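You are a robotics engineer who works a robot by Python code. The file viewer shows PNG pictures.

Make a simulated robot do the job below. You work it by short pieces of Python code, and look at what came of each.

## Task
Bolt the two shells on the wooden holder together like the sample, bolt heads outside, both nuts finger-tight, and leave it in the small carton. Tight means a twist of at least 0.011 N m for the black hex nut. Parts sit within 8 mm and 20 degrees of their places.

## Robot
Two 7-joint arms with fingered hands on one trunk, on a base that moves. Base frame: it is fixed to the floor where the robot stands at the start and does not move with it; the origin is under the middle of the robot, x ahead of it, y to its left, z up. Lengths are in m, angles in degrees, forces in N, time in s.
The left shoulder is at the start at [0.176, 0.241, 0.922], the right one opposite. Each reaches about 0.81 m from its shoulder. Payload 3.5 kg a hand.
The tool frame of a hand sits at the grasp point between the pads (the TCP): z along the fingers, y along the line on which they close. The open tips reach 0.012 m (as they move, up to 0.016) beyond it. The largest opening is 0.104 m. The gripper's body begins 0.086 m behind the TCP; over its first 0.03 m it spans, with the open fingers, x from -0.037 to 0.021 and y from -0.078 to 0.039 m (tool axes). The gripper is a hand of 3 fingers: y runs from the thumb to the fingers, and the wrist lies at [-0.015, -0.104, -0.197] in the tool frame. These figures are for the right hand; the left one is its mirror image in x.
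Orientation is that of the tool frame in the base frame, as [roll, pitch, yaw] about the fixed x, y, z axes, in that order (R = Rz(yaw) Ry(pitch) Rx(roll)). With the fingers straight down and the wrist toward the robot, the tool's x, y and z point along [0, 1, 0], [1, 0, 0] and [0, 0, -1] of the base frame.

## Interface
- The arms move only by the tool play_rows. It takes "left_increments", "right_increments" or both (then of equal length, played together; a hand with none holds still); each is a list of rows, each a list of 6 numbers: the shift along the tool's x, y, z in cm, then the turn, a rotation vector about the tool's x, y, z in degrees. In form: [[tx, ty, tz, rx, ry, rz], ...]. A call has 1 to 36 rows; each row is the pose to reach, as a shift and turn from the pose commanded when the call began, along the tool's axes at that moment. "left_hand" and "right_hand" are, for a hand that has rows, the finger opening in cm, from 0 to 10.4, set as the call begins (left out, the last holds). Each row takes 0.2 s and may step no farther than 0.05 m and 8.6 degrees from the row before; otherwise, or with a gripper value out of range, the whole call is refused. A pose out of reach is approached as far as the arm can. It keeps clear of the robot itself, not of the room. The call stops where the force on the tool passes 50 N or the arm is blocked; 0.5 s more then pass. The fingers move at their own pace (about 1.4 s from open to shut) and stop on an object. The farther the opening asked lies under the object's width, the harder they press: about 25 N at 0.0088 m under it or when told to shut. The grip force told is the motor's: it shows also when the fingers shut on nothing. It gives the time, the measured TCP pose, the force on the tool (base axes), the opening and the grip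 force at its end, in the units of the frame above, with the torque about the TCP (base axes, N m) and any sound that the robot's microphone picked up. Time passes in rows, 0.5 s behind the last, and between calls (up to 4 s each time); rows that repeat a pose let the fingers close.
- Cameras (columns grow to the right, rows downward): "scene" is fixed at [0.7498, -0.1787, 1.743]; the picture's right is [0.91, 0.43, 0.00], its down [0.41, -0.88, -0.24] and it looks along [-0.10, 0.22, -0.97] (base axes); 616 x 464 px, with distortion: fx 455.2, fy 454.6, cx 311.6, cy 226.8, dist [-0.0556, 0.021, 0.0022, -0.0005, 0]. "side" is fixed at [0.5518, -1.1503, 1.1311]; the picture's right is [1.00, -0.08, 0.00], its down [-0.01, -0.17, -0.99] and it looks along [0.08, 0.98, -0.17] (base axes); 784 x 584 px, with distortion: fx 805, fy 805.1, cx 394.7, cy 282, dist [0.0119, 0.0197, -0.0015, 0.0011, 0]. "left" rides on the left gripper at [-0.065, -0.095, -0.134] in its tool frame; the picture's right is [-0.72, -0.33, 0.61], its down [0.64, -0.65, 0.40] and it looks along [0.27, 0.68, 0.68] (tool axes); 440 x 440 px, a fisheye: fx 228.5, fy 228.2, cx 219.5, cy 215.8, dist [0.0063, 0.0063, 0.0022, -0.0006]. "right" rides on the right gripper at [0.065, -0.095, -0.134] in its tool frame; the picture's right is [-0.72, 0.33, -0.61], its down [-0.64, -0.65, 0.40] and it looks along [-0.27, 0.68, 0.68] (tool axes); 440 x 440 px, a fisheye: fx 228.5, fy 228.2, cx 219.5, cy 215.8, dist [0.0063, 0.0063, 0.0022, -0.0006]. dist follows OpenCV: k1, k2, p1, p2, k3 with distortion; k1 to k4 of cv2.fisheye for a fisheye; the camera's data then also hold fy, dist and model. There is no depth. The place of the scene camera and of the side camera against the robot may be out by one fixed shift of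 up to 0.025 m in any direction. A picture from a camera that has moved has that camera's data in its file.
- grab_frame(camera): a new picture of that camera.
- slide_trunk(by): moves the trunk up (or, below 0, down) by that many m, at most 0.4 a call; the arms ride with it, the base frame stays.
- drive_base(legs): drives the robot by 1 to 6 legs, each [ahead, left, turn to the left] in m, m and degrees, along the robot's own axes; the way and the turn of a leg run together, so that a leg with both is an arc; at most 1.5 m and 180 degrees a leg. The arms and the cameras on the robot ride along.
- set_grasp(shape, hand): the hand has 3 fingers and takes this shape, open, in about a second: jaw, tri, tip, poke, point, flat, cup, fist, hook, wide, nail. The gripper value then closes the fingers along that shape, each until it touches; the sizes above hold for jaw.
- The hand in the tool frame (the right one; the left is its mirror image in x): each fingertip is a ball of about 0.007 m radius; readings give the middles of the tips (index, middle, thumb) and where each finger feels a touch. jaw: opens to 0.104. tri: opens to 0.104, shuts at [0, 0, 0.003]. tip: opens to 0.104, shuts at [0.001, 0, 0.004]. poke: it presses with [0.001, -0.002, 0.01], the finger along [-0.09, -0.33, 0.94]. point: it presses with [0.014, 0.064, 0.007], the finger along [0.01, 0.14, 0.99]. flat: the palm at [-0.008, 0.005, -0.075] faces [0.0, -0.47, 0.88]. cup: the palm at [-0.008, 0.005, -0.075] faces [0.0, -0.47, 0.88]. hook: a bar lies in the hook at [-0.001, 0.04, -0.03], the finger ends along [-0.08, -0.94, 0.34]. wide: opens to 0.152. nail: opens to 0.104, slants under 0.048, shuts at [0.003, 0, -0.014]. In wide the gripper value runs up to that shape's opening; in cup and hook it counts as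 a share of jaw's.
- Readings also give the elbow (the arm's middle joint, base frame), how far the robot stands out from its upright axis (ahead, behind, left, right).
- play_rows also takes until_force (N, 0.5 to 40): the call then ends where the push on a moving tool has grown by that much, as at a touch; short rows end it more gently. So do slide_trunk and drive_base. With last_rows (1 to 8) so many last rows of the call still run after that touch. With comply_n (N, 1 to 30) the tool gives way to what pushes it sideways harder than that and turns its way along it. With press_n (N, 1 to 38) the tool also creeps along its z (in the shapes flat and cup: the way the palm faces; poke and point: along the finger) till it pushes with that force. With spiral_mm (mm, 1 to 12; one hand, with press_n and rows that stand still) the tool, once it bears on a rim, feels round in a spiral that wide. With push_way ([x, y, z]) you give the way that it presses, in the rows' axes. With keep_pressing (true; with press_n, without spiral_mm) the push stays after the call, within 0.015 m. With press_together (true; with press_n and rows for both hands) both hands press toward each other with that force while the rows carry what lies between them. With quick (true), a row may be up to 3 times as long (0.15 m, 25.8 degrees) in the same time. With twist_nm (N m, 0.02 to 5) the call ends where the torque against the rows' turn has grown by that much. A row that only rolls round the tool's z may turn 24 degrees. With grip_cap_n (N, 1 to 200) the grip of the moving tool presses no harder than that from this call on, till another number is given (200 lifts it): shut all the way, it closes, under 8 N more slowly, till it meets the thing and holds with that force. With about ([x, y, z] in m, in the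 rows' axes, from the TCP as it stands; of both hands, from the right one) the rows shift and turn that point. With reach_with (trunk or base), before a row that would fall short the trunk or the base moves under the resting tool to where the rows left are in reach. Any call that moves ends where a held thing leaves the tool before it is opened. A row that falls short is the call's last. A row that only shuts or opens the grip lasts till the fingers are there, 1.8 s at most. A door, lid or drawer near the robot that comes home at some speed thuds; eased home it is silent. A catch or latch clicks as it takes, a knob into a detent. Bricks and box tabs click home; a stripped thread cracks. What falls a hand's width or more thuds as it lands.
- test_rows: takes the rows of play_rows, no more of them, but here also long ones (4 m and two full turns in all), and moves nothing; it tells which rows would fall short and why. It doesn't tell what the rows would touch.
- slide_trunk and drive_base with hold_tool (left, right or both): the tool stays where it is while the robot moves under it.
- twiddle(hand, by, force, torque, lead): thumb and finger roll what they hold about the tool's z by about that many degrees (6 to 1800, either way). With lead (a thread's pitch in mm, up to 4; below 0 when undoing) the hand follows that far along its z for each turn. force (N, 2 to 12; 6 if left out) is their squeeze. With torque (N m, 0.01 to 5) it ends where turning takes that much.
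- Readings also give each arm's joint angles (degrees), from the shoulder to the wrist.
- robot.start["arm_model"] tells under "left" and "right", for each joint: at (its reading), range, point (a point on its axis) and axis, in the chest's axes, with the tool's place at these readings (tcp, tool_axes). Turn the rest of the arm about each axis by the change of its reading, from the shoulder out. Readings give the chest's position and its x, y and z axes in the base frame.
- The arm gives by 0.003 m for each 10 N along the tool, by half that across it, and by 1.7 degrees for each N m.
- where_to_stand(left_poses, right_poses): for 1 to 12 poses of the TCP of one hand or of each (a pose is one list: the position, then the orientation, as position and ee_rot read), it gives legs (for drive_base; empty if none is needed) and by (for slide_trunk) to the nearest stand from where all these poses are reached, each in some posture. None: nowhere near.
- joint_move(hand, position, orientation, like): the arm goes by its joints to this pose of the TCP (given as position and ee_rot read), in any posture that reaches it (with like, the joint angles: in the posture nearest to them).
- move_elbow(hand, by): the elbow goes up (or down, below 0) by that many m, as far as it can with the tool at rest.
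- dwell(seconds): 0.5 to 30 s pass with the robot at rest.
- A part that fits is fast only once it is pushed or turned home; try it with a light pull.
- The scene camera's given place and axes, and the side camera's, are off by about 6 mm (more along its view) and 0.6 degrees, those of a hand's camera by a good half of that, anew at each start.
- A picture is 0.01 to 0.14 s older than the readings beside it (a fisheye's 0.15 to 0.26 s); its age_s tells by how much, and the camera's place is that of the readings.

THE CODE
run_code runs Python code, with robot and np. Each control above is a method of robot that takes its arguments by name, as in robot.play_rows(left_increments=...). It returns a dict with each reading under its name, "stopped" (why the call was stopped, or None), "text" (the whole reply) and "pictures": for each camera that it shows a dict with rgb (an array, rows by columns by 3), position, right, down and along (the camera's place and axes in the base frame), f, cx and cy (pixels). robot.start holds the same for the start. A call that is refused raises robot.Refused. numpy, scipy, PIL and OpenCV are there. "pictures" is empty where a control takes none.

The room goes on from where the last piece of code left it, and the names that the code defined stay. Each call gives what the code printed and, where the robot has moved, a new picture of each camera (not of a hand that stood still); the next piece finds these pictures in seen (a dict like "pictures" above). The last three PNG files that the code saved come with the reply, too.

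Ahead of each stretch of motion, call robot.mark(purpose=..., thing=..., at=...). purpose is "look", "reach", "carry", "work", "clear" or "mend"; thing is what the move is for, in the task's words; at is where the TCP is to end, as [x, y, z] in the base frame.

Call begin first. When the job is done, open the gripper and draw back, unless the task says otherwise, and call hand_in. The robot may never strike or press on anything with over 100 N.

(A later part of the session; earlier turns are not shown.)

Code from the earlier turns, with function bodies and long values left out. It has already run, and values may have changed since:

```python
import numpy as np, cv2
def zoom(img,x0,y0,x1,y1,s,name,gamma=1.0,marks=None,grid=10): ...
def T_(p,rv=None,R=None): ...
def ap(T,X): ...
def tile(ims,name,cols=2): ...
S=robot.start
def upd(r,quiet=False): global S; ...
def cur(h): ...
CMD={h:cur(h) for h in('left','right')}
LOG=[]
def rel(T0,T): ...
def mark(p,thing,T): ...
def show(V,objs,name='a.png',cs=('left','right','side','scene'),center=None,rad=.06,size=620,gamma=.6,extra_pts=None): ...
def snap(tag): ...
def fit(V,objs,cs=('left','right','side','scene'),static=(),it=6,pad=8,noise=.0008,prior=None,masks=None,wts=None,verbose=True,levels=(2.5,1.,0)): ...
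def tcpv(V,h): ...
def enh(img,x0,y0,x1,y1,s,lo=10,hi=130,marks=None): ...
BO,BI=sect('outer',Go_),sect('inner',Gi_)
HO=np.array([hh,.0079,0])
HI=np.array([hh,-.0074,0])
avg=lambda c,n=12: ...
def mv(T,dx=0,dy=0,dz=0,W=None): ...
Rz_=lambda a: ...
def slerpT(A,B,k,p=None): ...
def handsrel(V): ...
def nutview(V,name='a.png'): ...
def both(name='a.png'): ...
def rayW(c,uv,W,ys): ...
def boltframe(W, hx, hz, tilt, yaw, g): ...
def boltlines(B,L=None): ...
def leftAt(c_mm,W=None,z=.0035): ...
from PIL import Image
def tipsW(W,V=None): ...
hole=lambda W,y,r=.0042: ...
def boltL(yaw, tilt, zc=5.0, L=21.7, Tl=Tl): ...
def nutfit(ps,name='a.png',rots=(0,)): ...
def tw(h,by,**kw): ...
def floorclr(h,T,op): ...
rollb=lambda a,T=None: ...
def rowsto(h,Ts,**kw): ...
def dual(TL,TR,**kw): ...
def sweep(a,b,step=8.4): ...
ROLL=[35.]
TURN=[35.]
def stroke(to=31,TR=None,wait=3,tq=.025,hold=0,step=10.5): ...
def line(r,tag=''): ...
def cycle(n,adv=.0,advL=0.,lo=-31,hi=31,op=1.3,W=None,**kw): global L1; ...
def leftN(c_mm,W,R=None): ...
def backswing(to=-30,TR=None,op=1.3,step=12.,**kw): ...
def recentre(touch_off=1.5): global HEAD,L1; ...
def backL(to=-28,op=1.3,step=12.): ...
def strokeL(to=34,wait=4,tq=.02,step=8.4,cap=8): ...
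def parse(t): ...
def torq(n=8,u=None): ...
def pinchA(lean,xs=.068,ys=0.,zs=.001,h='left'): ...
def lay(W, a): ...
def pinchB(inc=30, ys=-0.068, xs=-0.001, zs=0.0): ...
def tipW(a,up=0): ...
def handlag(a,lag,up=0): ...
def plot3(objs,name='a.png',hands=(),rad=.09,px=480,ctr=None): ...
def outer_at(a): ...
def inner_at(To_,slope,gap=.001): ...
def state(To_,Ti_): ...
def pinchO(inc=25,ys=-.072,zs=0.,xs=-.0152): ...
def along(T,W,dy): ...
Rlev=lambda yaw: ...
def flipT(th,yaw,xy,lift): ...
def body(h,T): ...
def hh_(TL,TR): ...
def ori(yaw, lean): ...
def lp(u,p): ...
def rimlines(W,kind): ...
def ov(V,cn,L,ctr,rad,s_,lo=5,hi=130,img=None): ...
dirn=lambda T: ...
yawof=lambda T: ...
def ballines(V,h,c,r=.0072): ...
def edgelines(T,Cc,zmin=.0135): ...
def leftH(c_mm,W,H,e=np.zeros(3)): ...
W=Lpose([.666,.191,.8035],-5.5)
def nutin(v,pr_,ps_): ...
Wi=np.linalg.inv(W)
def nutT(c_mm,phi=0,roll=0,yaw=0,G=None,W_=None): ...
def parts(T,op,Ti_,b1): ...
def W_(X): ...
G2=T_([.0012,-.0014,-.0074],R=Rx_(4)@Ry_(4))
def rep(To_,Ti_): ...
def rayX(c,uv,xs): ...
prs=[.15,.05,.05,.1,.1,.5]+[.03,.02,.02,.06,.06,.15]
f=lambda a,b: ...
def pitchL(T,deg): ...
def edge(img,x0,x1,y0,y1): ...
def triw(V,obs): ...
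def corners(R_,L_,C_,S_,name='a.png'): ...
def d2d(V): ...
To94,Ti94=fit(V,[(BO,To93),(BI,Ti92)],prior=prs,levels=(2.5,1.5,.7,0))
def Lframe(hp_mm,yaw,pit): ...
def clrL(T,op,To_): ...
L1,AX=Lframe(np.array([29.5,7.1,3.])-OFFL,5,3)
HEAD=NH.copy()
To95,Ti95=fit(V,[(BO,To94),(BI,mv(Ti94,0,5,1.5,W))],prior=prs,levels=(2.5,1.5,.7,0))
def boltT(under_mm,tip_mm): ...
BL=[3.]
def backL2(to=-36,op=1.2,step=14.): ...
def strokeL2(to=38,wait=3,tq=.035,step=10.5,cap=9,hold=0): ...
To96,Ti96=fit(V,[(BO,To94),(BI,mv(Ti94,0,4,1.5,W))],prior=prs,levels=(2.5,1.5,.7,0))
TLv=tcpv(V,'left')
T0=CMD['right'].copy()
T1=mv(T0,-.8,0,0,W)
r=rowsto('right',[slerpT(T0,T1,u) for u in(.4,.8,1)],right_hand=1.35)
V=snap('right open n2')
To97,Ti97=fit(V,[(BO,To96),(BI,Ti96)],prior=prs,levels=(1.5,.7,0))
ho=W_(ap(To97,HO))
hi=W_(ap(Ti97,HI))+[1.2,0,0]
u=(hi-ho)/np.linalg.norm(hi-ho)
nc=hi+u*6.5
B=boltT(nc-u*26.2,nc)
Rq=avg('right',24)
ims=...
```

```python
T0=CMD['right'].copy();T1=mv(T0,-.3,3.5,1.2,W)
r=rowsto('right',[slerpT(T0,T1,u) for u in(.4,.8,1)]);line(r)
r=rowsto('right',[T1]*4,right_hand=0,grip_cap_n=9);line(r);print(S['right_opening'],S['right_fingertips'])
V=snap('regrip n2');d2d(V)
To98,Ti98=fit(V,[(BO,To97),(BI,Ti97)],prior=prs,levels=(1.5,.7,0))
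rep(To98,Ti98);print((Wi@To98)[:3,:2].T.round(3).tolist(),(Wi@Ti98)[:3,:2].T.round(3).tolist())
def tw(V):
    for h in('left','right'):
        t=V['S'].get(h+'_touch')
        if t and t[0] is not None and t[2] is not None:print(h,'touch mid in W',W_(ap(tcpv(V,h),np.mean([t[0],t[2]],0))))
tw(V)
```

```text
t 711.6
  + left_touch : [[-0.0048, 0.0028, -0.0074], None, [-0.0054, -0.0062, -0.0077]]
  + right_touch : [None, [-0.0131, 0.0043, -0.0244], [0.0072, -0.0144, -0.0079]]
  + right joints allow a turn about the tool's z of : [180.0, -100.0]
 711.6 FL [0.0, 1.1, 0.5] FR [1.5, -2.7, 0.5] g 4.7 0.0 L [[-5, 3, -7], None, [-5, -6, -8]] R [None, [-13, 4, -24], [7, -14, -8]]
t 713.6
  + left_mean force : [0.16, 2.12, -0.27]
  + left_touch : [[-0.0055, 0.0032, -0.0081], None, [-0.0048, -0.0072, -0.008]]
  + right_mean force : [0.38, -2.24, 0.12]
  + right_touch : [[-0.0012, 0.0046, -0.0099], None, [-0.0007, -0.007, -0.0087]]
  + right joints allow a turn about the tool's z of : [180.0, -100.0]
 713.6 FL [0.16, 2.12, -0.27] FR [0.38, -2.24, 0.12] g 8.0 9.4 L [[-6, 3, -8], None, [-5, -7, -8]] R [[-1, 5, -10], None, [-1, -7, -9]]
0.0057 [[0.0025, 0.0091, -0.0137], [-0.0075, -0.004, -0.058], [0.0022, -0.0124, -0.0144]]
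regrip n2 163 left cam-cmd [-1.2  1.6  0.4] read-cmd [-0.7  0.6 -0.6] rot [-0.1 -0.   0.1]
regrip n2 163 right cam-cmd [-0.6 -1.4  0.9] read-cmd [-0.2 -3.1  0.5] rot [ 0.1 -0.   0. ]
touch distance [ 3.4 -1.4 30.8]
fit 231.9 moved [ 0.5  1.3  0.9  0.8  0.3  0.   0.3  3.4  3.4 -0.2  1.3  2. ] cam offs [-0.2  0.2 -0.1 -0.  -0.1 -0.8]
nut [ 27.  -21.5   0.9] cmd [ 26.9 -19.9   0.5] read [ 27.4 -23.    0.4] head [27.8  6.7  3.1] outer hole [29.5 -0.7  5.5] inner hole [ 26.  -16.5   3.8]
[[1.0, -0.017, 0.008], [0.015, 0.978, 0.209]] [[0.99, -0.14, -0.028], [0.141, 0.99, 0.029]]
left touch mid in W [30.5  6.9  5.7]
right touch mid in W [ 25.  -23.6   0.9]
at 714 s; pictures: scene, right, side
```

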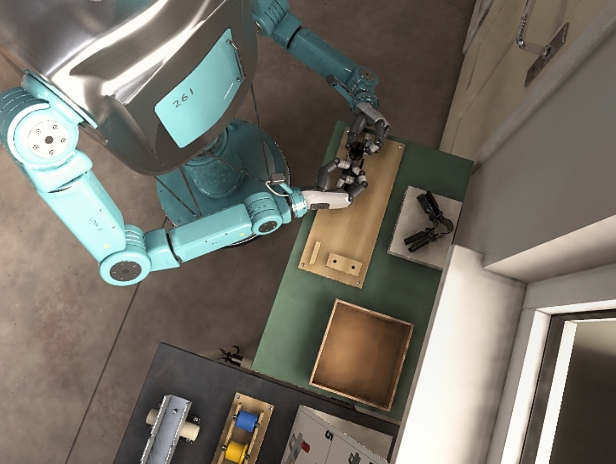

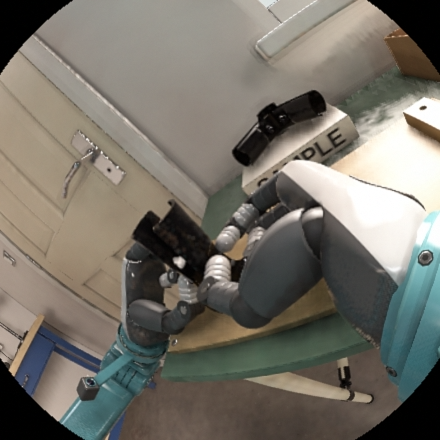

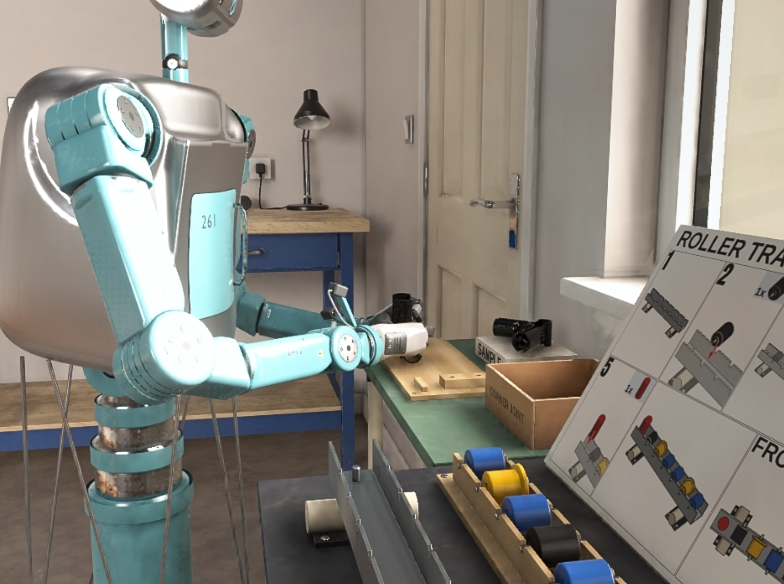

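```python
L1,AX=Lframe([29.3,5.9,2.0],7,3);BL[0]=2.
A=sweep(38,-33,14);n=len(A)
TL=[CMD['left'].copy()]+[mv(rollb(a),BL[0]*(k+1)/n,0,0,W) for k,a in enumerate(A)]
T0=CMD['right'].copy();T1=mv(T0,2.5,0,1.,W)
TR=[slerpT(T0,T1,k/n) for k in range(n+1)]
mark('work','screw bolt 2 into its nut',rollb(38))
r=dual(TL,TR,left_hand=1.2,quick=True);ROLL[0]=-33;line(r,'back')
V=snap('b2');rep(To98,Ti98);Lq=avg('left',16)
Image.fromarray(enh(Lq,202,230,250,278,14,3,70)).save('a.png')
```

```text
back 716.3 FL [0.7, 0.4, -0.5] FR [-0.1, -0.7, -0.7] g 0.1 5.2 L [None, None, [-8, -11, -9]] R [[0, 4, -10], None, [-1, -7, -9]]
b2 164 left cam-cmd [-1.1  2.  -0.3] read-cmd [-1.1  0.6 -0. ] rot [-0.2 -0.3  0.1]
b2 164 right cam-cmd [-1.6 -1.   0.3] read-cmd [-0.7 -1.7  0.5] rot [ 0.1 -0.1 -0.1]
nut [ 29.7 -21.1   3. ] cmd [ 29.4 -19.9   1.5] read [ 29.9 -21.7   2.1] head [31.   7.7  3.4] outer hole [29.5 -0.7  5.5] inner hole [ 26.  -16.5   3.8]
at 717 s; pictures: scene, left, side, a.png
```

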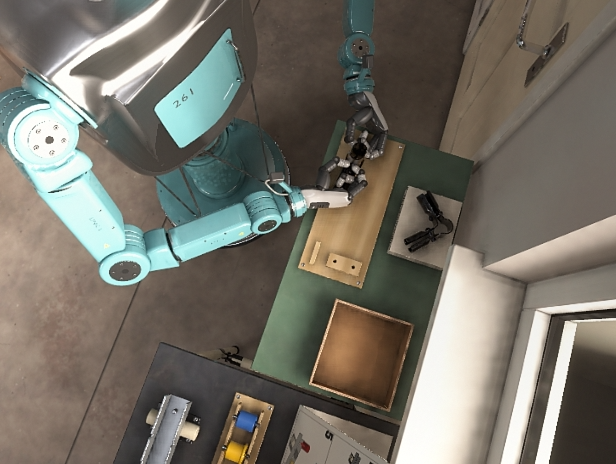

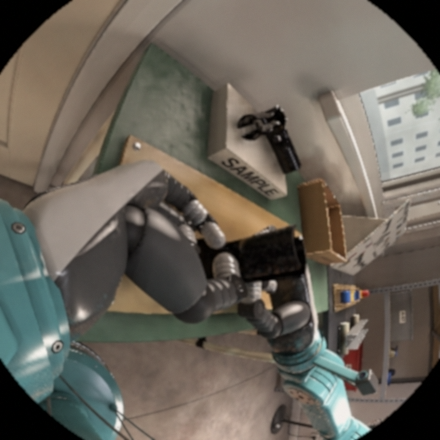

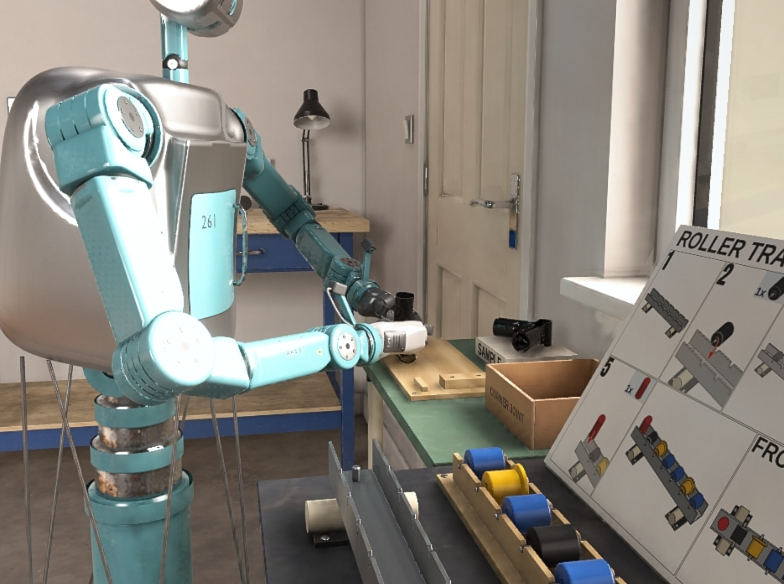

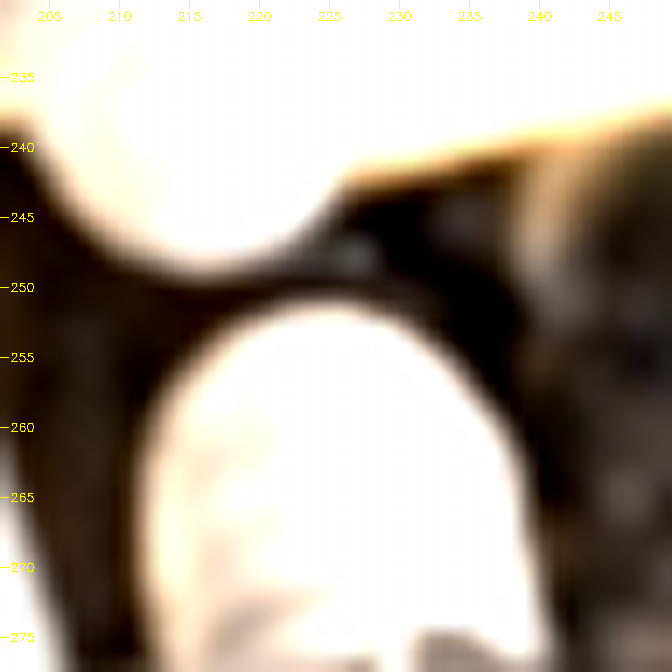

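```python
def ok(r):
    tl=r.get('left_touch');tr=r.get('right_touch')
    return not(r['stopped'] or not tl or not tr or tr[0] is None or tr[2] is None or tl[0] is None or tl[2] is None)
r=strokeL2(38);print(S['left_opening'],S['right_opening'])
V=snap('s2');d2d(V);tw(V)
To99,Ti99=fit(V,[(BO,To98),(BI,Ti98)],prior=prs,levels=(1.5,.7,0))
rep(To99,Ti99);print((Wi@To99)[:3,:2].T.round(3).tolist(),(Wi@Ti99)[:3,:2].T.round(3).tolist())
```

```text
fwd 38 719.9 FL [0.0, 1.5, 0.0] FR [-0.1, -0.9, 0.2] g 4.2 9.8 L [[-4, 6, -8], None, [-4, -7, -8]] R [[0, 4, -8], None, [0, -8, -8]]
0.0046 0.0034
s2 165 left cam-cmd [-2.6  2.1 -0.5] read-cmd [-0.7  1.2 -0.8] rot [-0.2  0.1  0.1]
s2 165 right cam-cmd [-1.3 -1.   0.7] read-cmd [-0.6 -0.9  0. ] rot [ 0.1 -0.1 -0.1]
touch distance [-0.2 -2.  30. ]
left touch mid in W [31.4  7.9  5.9]
right touch mid in W [ 29.  -22.    2.8]
fit 201.0 moved [-0.1  1.2  0.8 -3.1 -1.5 -0.2  1.3  3.5  1.2  1.9  0.9  2.2] cam offs [ 0.2  0.1  0.6 -0.2  0.1 -0.6]
nut [ 29.5 -20.9   2.8] cmd [ 29.4 -19.9   1.5] read [ 29.4 -20.9   2. ] head [29.4  7.8  4.5] outer hole [29.5  0.4  5.8] inner hole [ 27.2 -13.    5.7]
[[0.999, -0.026, 0.036], [0.02, 0.989, 0.149]] [[0.994, -0.096, -0.044], [0.099, 0.993, 0.07]]
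at 720 s; pictures: scene, left, side
```

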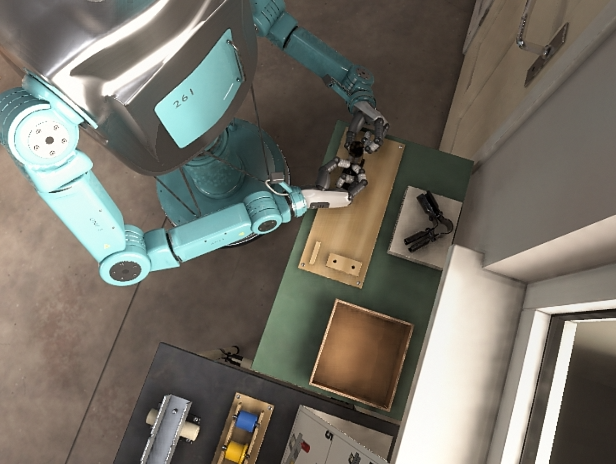

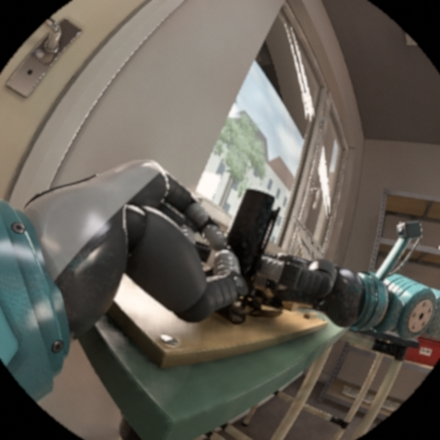

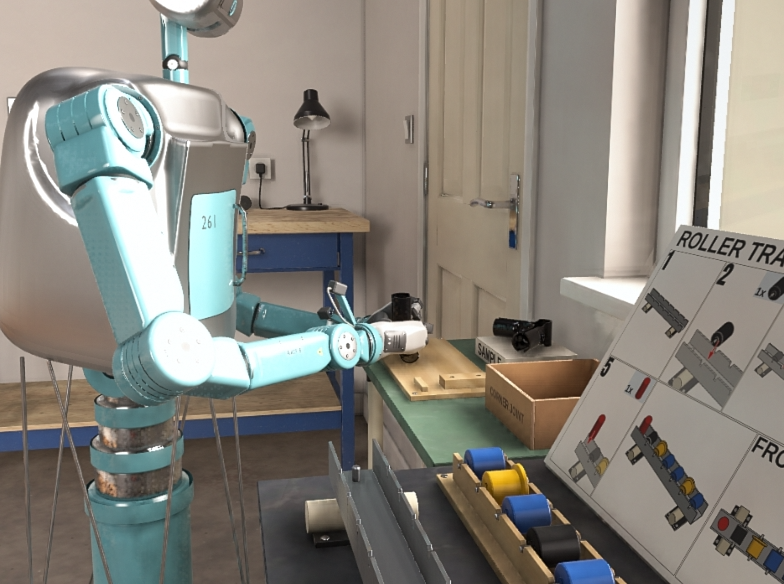

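```python
def cyc(n,adv=.2,lo=-33,hi=38,**kw):
    global L1
    for k in range(n):
        L1=T_(L1[:3,3]+L1[:3,:3]@AX*adv/1000,R=L1[:3,:3])
        r=backL2(lo)
        if r['stopped']:return r
        tr=r.get('right_touch')
        if not tr or tr[0] is None or tr[2] is None:print('right lost');return r
        r=strokeL2(hi,**kw);print('    openings',S['left_opening'],S['right_opening'],'turn',round(TURN[0]))
        if not ok(r):print('break');break
        tl=r['left_touch'];tr=r['right_touch']
        if abs(tl[0][0]+tl[2][0]+.003)>.011 or abs(tr[0][0]+tr[2][0]-.002)>.006:print('drift');break
    return r
def stat(tag):
    global V,To99,Ti99
    V=snap(tag);d2d(V);tw(V)
    To99,Ti99=fit(V,[(BO,To99),(BI,Ti99)],prior=prs,levels=(1.5,.7,0))
    rep(To99,Ti99);print((Wi@To99)[:3,:2].T.round(3).tolist(),(Wi@Ti99)[:3,:2].T.round(3).tolist())
r=cyc(5);stat('s7')
```

```text
back 722.7 FL [0.6, 0.5, -0.2] FR [-0.1, 0.0, -1.3] g 0.0 9.7 L [None, None, [-8, -11, -8]] R [[0, 3, -8], None, [1, -6, -8]]
fwd 38 725.8 FL [-0.5, 1.8, -0.3] FR [1.0, -2.0, 1.5] g 9.0 5.2 L [[-6, 5, -7], None, [-6, -6, -8]] R [[0, 0, -8], None, [2, -6, -9]]
    openings 0.0045 0.0016 turn 281
back 728.5 FL [-2.3, 0.4, -2.1] FR [2.4, -1.2, 1.1] g 0.1 8.7 L [None, None, [-6, -12, -9]] R [[1, 1, -7], None, [3, -6, -11]]
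fwd 38 732.0 FL [1.7, -0.6, 1.0] FR [-1.0, -0.9, 1.9] g 4.0 8.9 L [[-7, 3, -8], None, [-6, -7, -9]] R [[1, 0, -9], [-17, 11, -36], [4, -3, -10]]
    openings 0.0028 0.0001 turn 352
back 734.6 FL [-0.8, 1.5, -0.9] FR [0.6, -2.1, 2.8] g 0.0 9.5 L [None, None, [-8, -10, -7]] R [[3, 0, -10], [-17, 7, -36], [2, -3, -9]]
fwd 38 738.0 FL [1.0, 0.5, -0.1] FR [-2.4, -0.6, 2.5] g 4.0 8.6 L [[-6, 6, -7], None, [-4, -7, -8]] R [[4, 0, -9], [-17, 9, -37], [2, -3, -10]]
    openings 0.0039 0.0001 turn 423
back 740.6 FL [-1.9, 0.9, -2.0] FR [2.3, 0.0, 3.5] g 0.2 9.4 L [None, None, [-6, -14, -8]] R [[2, 0, -10], [-18, 7, -36], [2, -3, -10]]
fwd 38 743.9 FL [0.7, 1.9, -0.9] FR [-1.9, -2.1, 2.8] g 9.0 8.8 L [[-4, 3, -7], None, [-6, -7, -8]] R [[2, 0, -9], [-16, 9, -35], [3, -4, -10]]
    openings 0.0031 0.0001 turn 494
back 746.7 FL [0.1, 1.4, -0.9] FR [0.3, -1.6, 2.6] g 0.1 9.0 L [None, None, [-9, -9, -8]] R [None, [-16, 8, -36], [2, -1, -10]]
right lost
s7 166 left cam-cmd [-1.2  1.4  1.3] read-cmd [-1.2  1.1  0.1] rot [-0.1 -0.3 -0.1]
s7 166 right cam-cmd [-1.5 -1.7  1.7] read-cmd [-0.5 -1.1  0.7] rot [ 0.2 -0.2 -0.1]
no touch
fit 98.2 moved [ 0.9 -2.   0.1 -1.6  4.3 -0.2  0.5  2.2  0.9 -6.8  0.9  1.8] cam offs [ 0.1  0.1 -0.1 -0.  -0.2 -0.7]
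nut [ 30.3 -22.    2.8] cmd [ 29.4 -19.9   1.5] read [ 30.1 -21.1   1.9] head [32.5  6.2  3.2] outer hole [30.5 -1.5  3.5] inner hole [ 27.2 -10.7   4.5]
[[0.999, -0.019, -0.051], [0.025, 0.993, 0.116]] [[0.996, -0.059, -0.062], [0.055, 0.996, -0.065]]
at 747 s; pictures: scene, right, left, side
```

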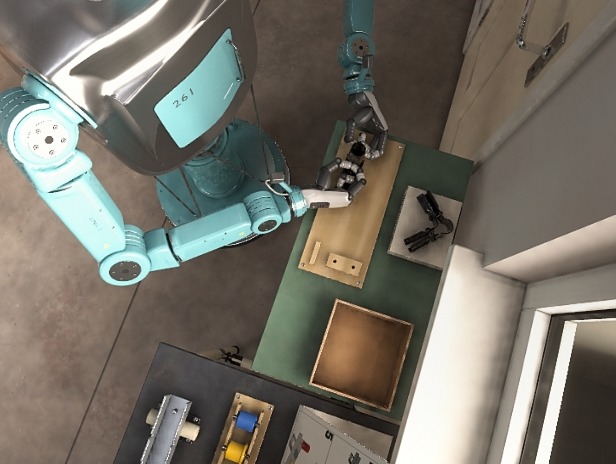

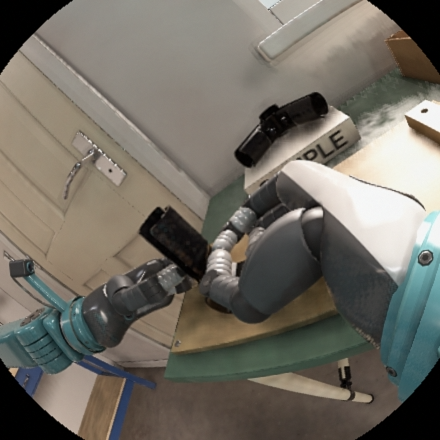

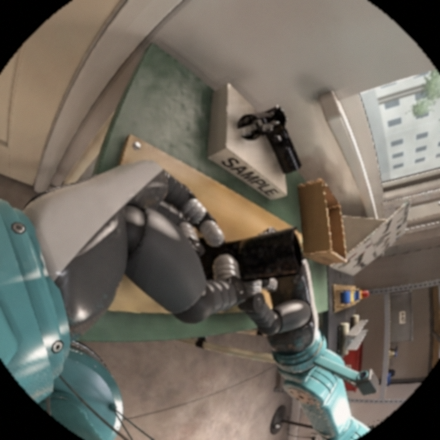

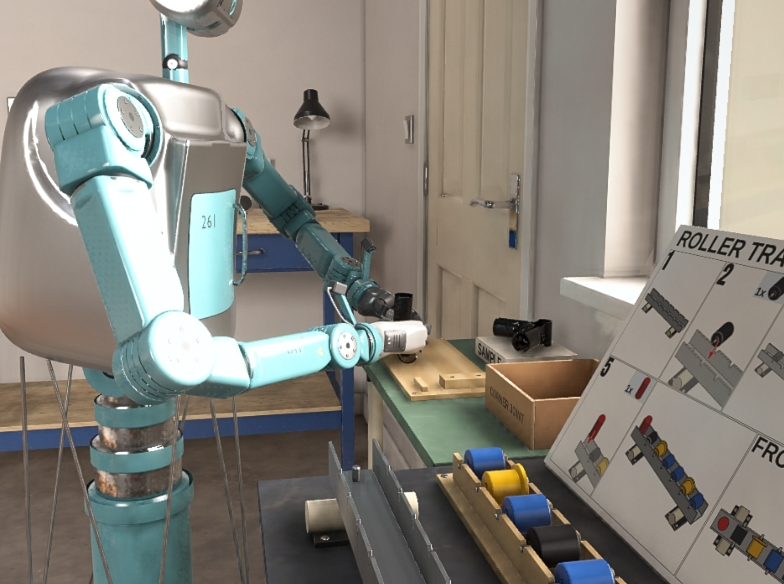

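```python
print([l for t in LOG[-12:] for l in t.split('\n') if 'sound' in l or 'heard' in l or 'micro' in l])
Rq=avg('right',24);Lq=avg('left',16);Cq=avg('scene',24);Sq=avg('side',16)
tile([enh(Rq,130,195,270,335,5,3,150),enh(Lq,185,210,325,350,5,3,150),zoom(Cq,320,130,390,200,10,None,.55),zoom(Sq,365,285,452,372,8,None,.55)],'a.png',2)
show(V,[ap(To99,BO),ap(Ti99,BI)],'b.png',center=ap(W,np.array([.04,-.015,0])),rad=.06)
```

```text
[]
at 747 s; pictures: a.png, b.png
```

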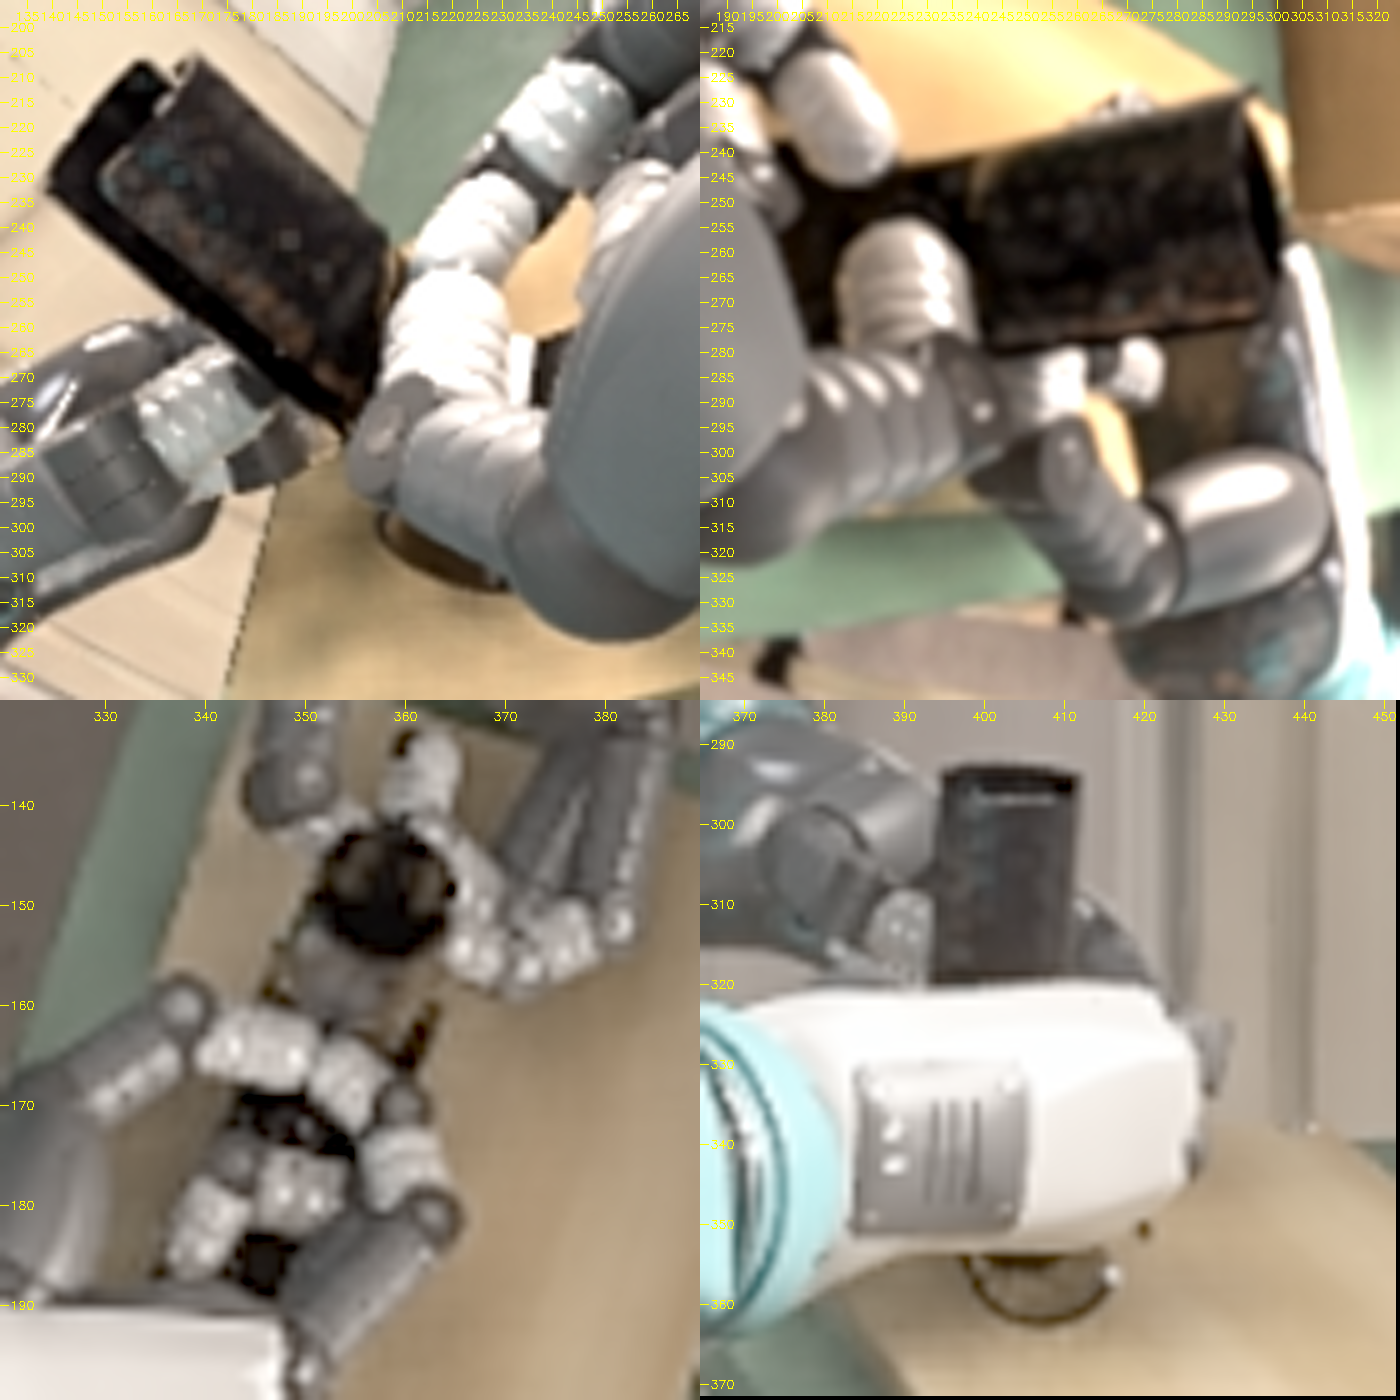

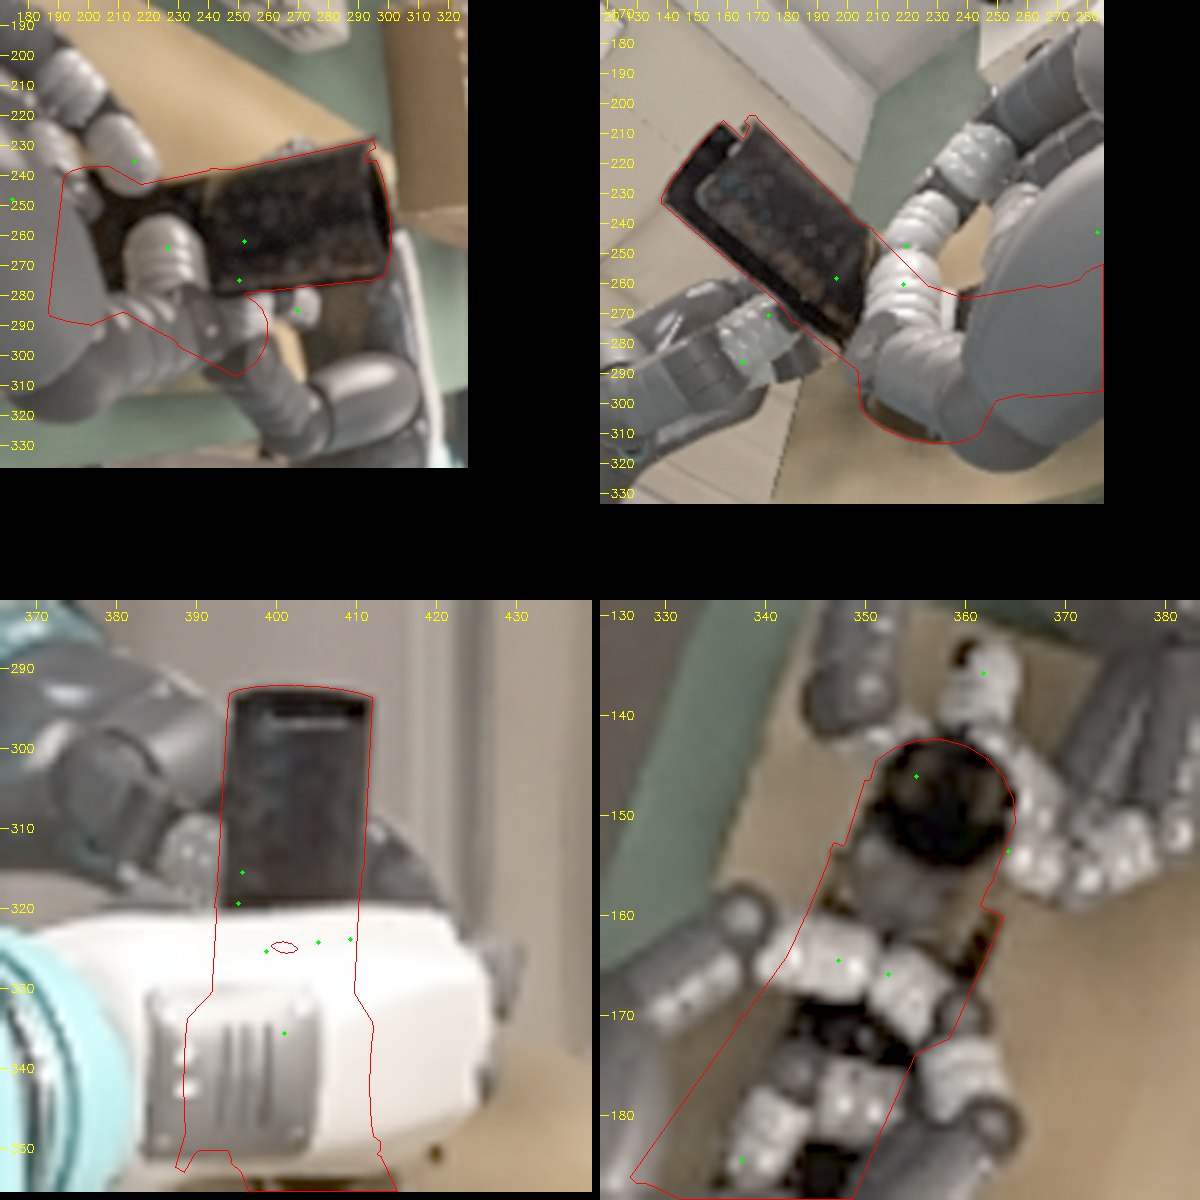

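```python
print(S['right_fingertips'],S['right_touch'])
T0=CMD['right'].copy();T1=mv(T0,1,-3,0,W)
mark('mend','grip nut 2 anew',T1)
r=dual([CMD['left']]*4,[slerpT(T0,T1,u) for u in(.3,.7,1,1)],left_hand=0,right_hand=1.5,grip_cap_n=9);line(r)
stat('right open n2 b')
Rq=avg('right',32);Cq=avg('scene',24)
tile([enh(Rq,190,230,260,300,10,3,110),enh(Cq,333,150,368,185,20,3,150)],'a.png',2)
```

```text
[[0.0044, 0.0043, -0.0123], [-0.009, -0.0016, -0.0598], [0.002, -0.0064, -0.0143]] [None, [-0.0165, 0.008, -0.036], [0.0024, -0.0014, -0.01]]
 748.5 FL [-0.5, 0.8, -1.0] FR [0.2, -0.3, -0.4] g 9.1 0.2 L [[0, 1, -7], None, [-1, -7, -7]] R [None, None, [7, -10, -9]]
right open n2 b 167 left cam-cmd [-1.2  0.9  1.1] read-cmd [-1.1  0.6 -0.1] rot [-0.  -0.2 -0. ]
right open n2 b 167 right cam-cmd [0.4 0.1 0.1] read-cmd [-0.2 -1.6  0.2] rot [ 0.1 -0.1  0. ]
no touch
left touch mid in W [32.1  5.2  5.2]
fit 167.2 moved [-0.4 -2.1  1.1 -2.  -1.6  0.   0.3 -4.8  0.5  1.6  8.8  1.3] cam offs [ 0.4  0.2 -0.1 -0.2 -0.1 -0.3]
nut [ 30.2 -23.    1.3] cmd [ 30.4 -22.9   1.5] read [ 30.6 -24.5   1.6] head [32.3  6.   2.9] outer hole [30.1 -3.6  4.1] inner hole [ 26.8 -15.3   4.8]
[[1.0, -0.022, -0.02], [0.023, 0.997, 0.076]] [[0.971, -0.04, -0.237], [0.034, 0.999, -0.029]]
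at 749 s; pictures: scene, right, left, side, a.png
```

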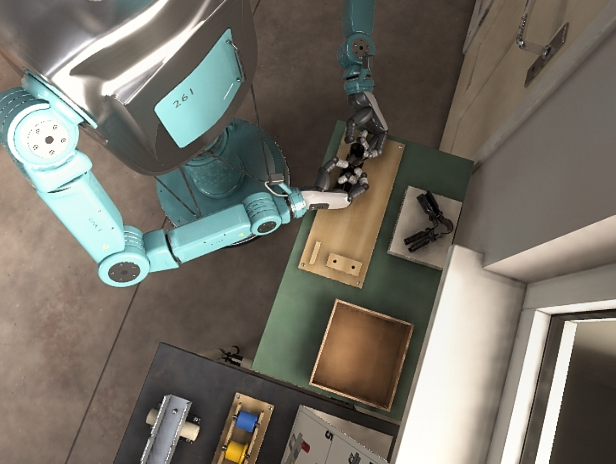

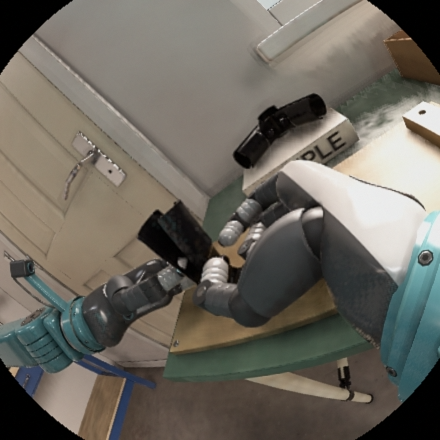

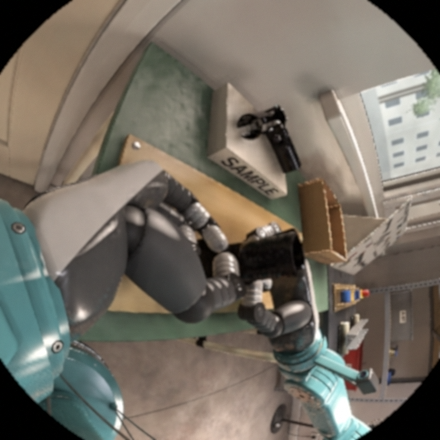

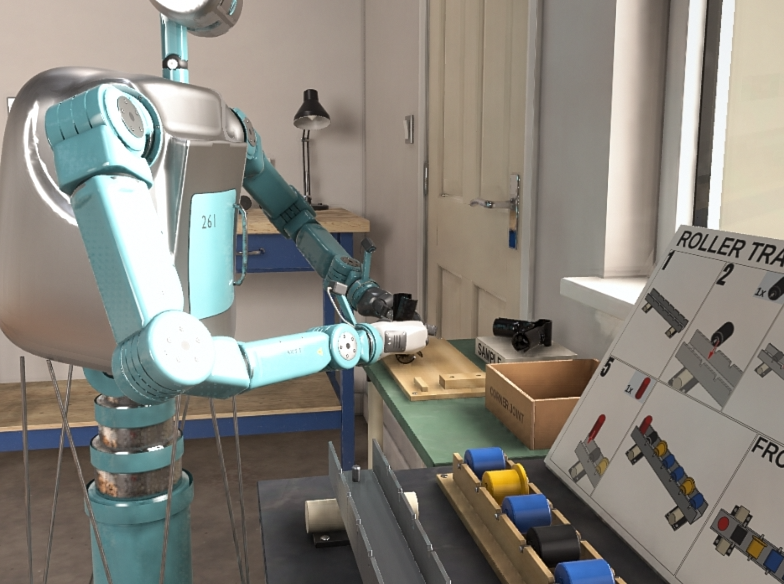

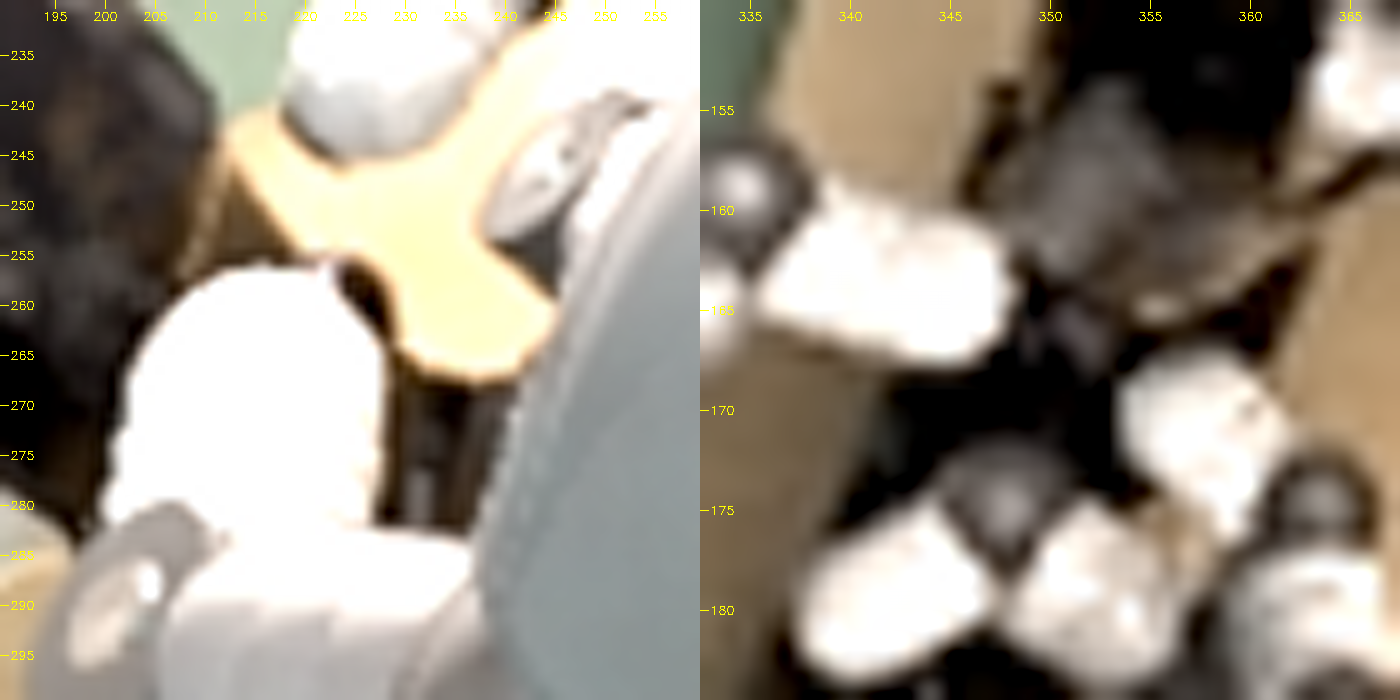

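```python
nc=np.array([25.5,-25.,3.]);u=nc-np.array([32.1,5.2,5.2]);u/=np.linalg.norm(u)
B=boltT(nc-u*25.2,nc)
ims=ov(V,'right',boltlines(B,22.7),ap(W,nc/1000),24,14,3,200,img=Rq)+ov(V,'scene',boltlines(B,22.7),ap(W,nc/1000),16,21,3,120,img=Cq)
tile(ims,'a.png',2)
show(V,[ap(To99,BO),ap(Ti99,BI)],'b.png',center=ap(W,np.array([.04,-.015,0])),rad=.06)
print(W_(ap(Ti99,[.0074,-.0287,0])),W_(ap(To99,[-.0079,-.0287,0])),S['right_fingertips'])
```

```text
[  5.4 -35.7  10.5] [ -7.3 -39.3   2. ] [[0.0025, 0.0143, -0.0121], [-0.0084, -0.0041, -0.0468], [0.003, -0.0149, -0.0162]]
at 749 s; pictures: a.png, b.png
```

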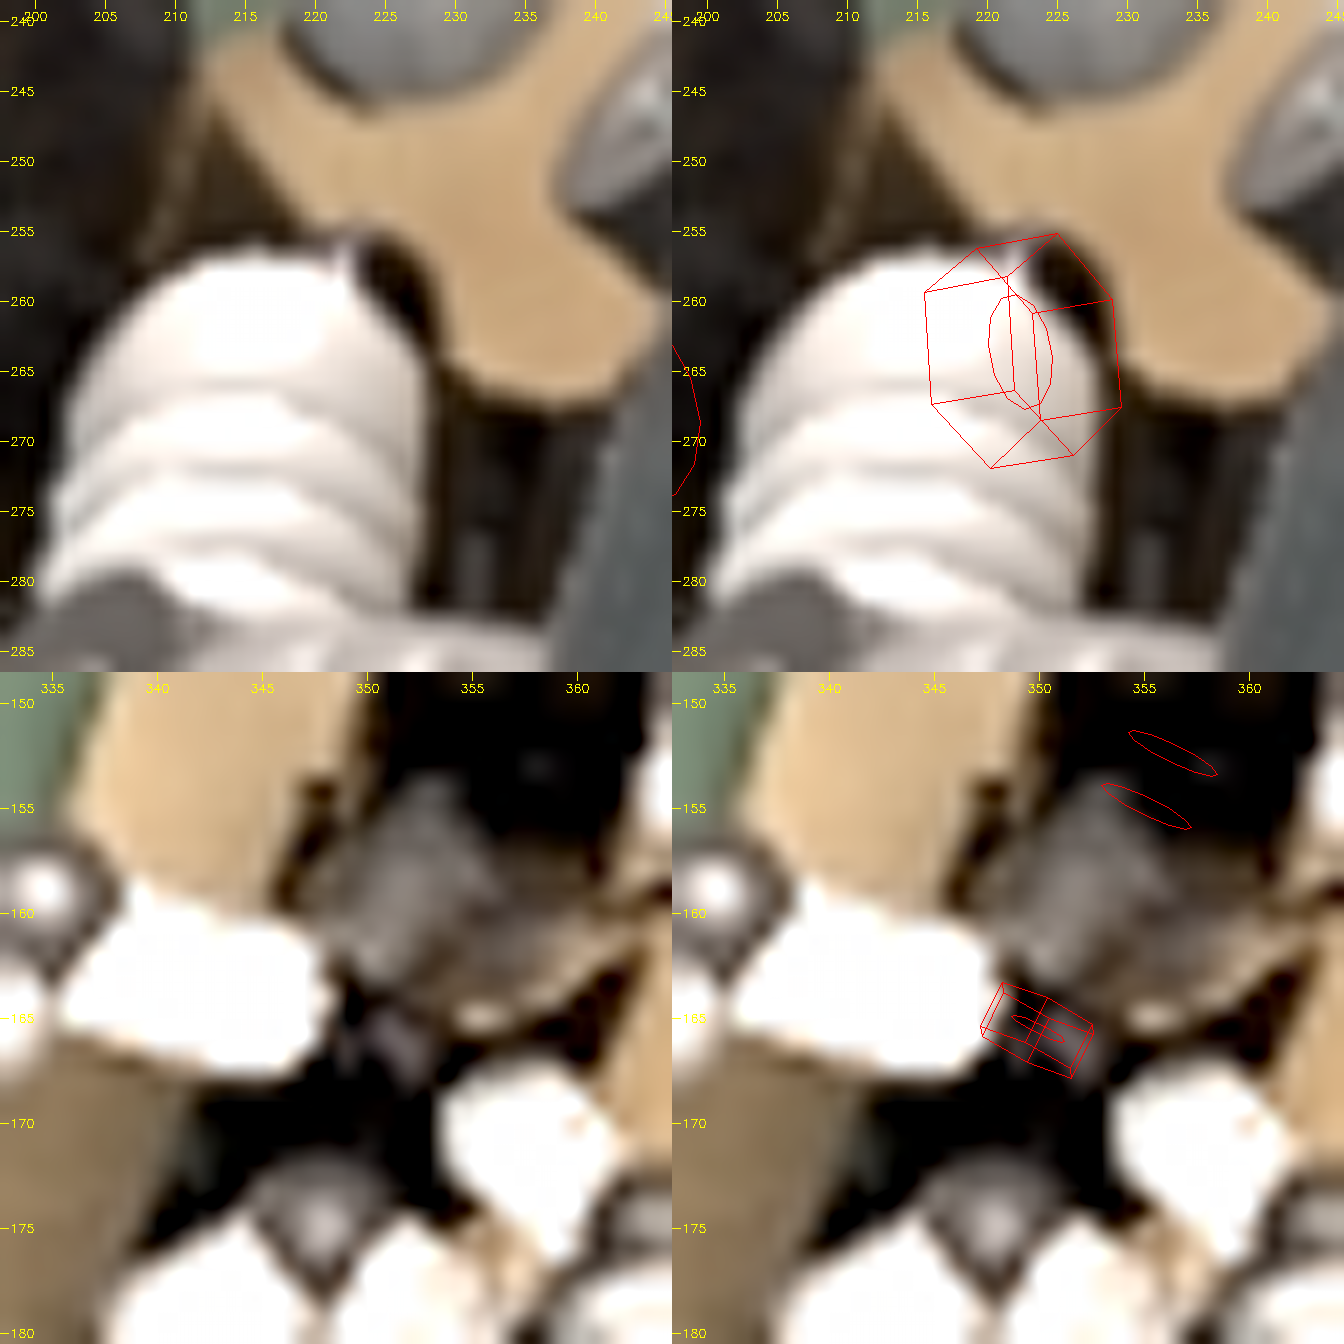

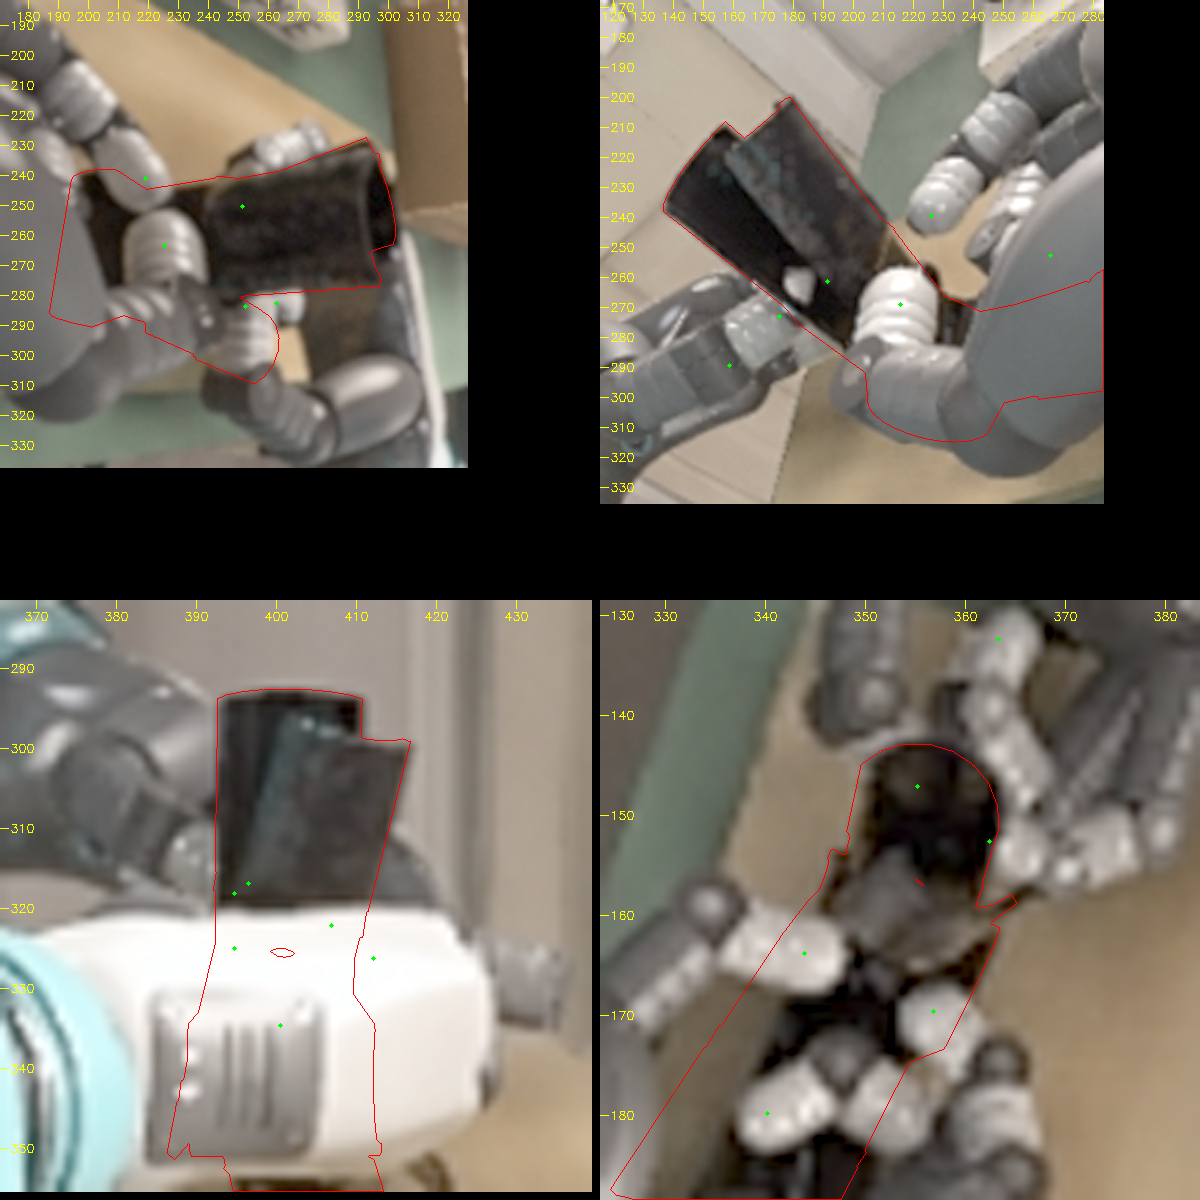

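```python
def pitchR(T,deg):
    hp=ap(T,G2[:3,3]);Rp=W[:3,:3]@Rz_(deg)@W[:3,:3].T@T[:3,:3];return T_(hp-Rp@G2[:3,3],R=Rp)
print('L1 head cmd',W_(ap(L1,HEAD)))
c0=W_(ap(L1,HEAD));L1,AX=Lframe([28.3,c0[1]+.3,2.5],5,3)
TRn=nutT([26.5,-21.5,2.2],8,0);print((W[:3,:3].T@TRn[:3,2]).round(3))
mark('work','screw bolt 2 into its nut',rollb(36))
us=(.3,.7,1,1);r=dual([slerpT(CMD['left'],rollb(-33),u) for u in us],[slerpT(CMD['right'],TRn,u) for u in us],right_hand=1.3);line(r)
a0=ROLL[0];r=stroke(36,wait=4,tq=.035);TURN[0]=220+ROLL[0]-a0;print(S['left_opening'],S['right_opening'])
stat('s8')
```

```text
L1 head cmd [29.3  4.9  1.9]
[-0.139  0.99  -0.   ]
STOPPED stopped in row 4 (left hand): the held thing left the tool; the commanded pose is now the measured one [('stopped in row 4 (left hand)', 'the held thing left the tool; the commanded pose is now the measured one')]
 750.0 FL [-0.4, 1.2, 0.9] FR [-0.2, -1.3, 1.1] g 8.6 0.1 L None R [None, [-11, 10, -25], None]
fwd 36 752.9 FL [-0.4, 0.4, 1.0] FR [0.5, 0.1, 0.8] g 9.0 3.8 L None R [[1, 1, -10], None, [1, -5, -13]]
0.0003 0.0028
s8 168 left cam-cmd [0.3 0.6 1. ] read-cmd [ 0.3 -0.2  0.6] rot [-0.3 -0.1  0.3]
s8 168 right cam-cmd [-0.6 -0.4  1.3] read-cmd [-0.5 -1.9 -0.3] rot [ 0.1  0.1 -0.1]
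touch distance [-4.1 -2.5 31.4]
left touch mid in W [27.3  5.5  2.7]
right touch mid in W [ 27.9 -26.3   3.3]
fit 259.0 moved [  0.2  -0.6  -0.5  -3.1  -2.5   0.7  -0.9  -2.4   1.1   2.7 -11.3  -1.5] cam offs [-0.5  0.1  0.1 -0.  -0.  -0.3]
nut [ 27.5 -21.9   2.8] cmd [ 26.5 -21.5   2.2] read [ 26.2 -23.4   2.5] head [29.4  5.8  2.8] outer hole [30.  -4.   3.2] inner hole [ 26.8 -17.9   8.1]
[[0.999, -0.01, 0.032], [0.009, 1.0, 0.015]] [[0.997, -0.07, -0.013], [0.07, 0.997, 0.02]]
at 753 s; pictures: scene, right, left, side
```

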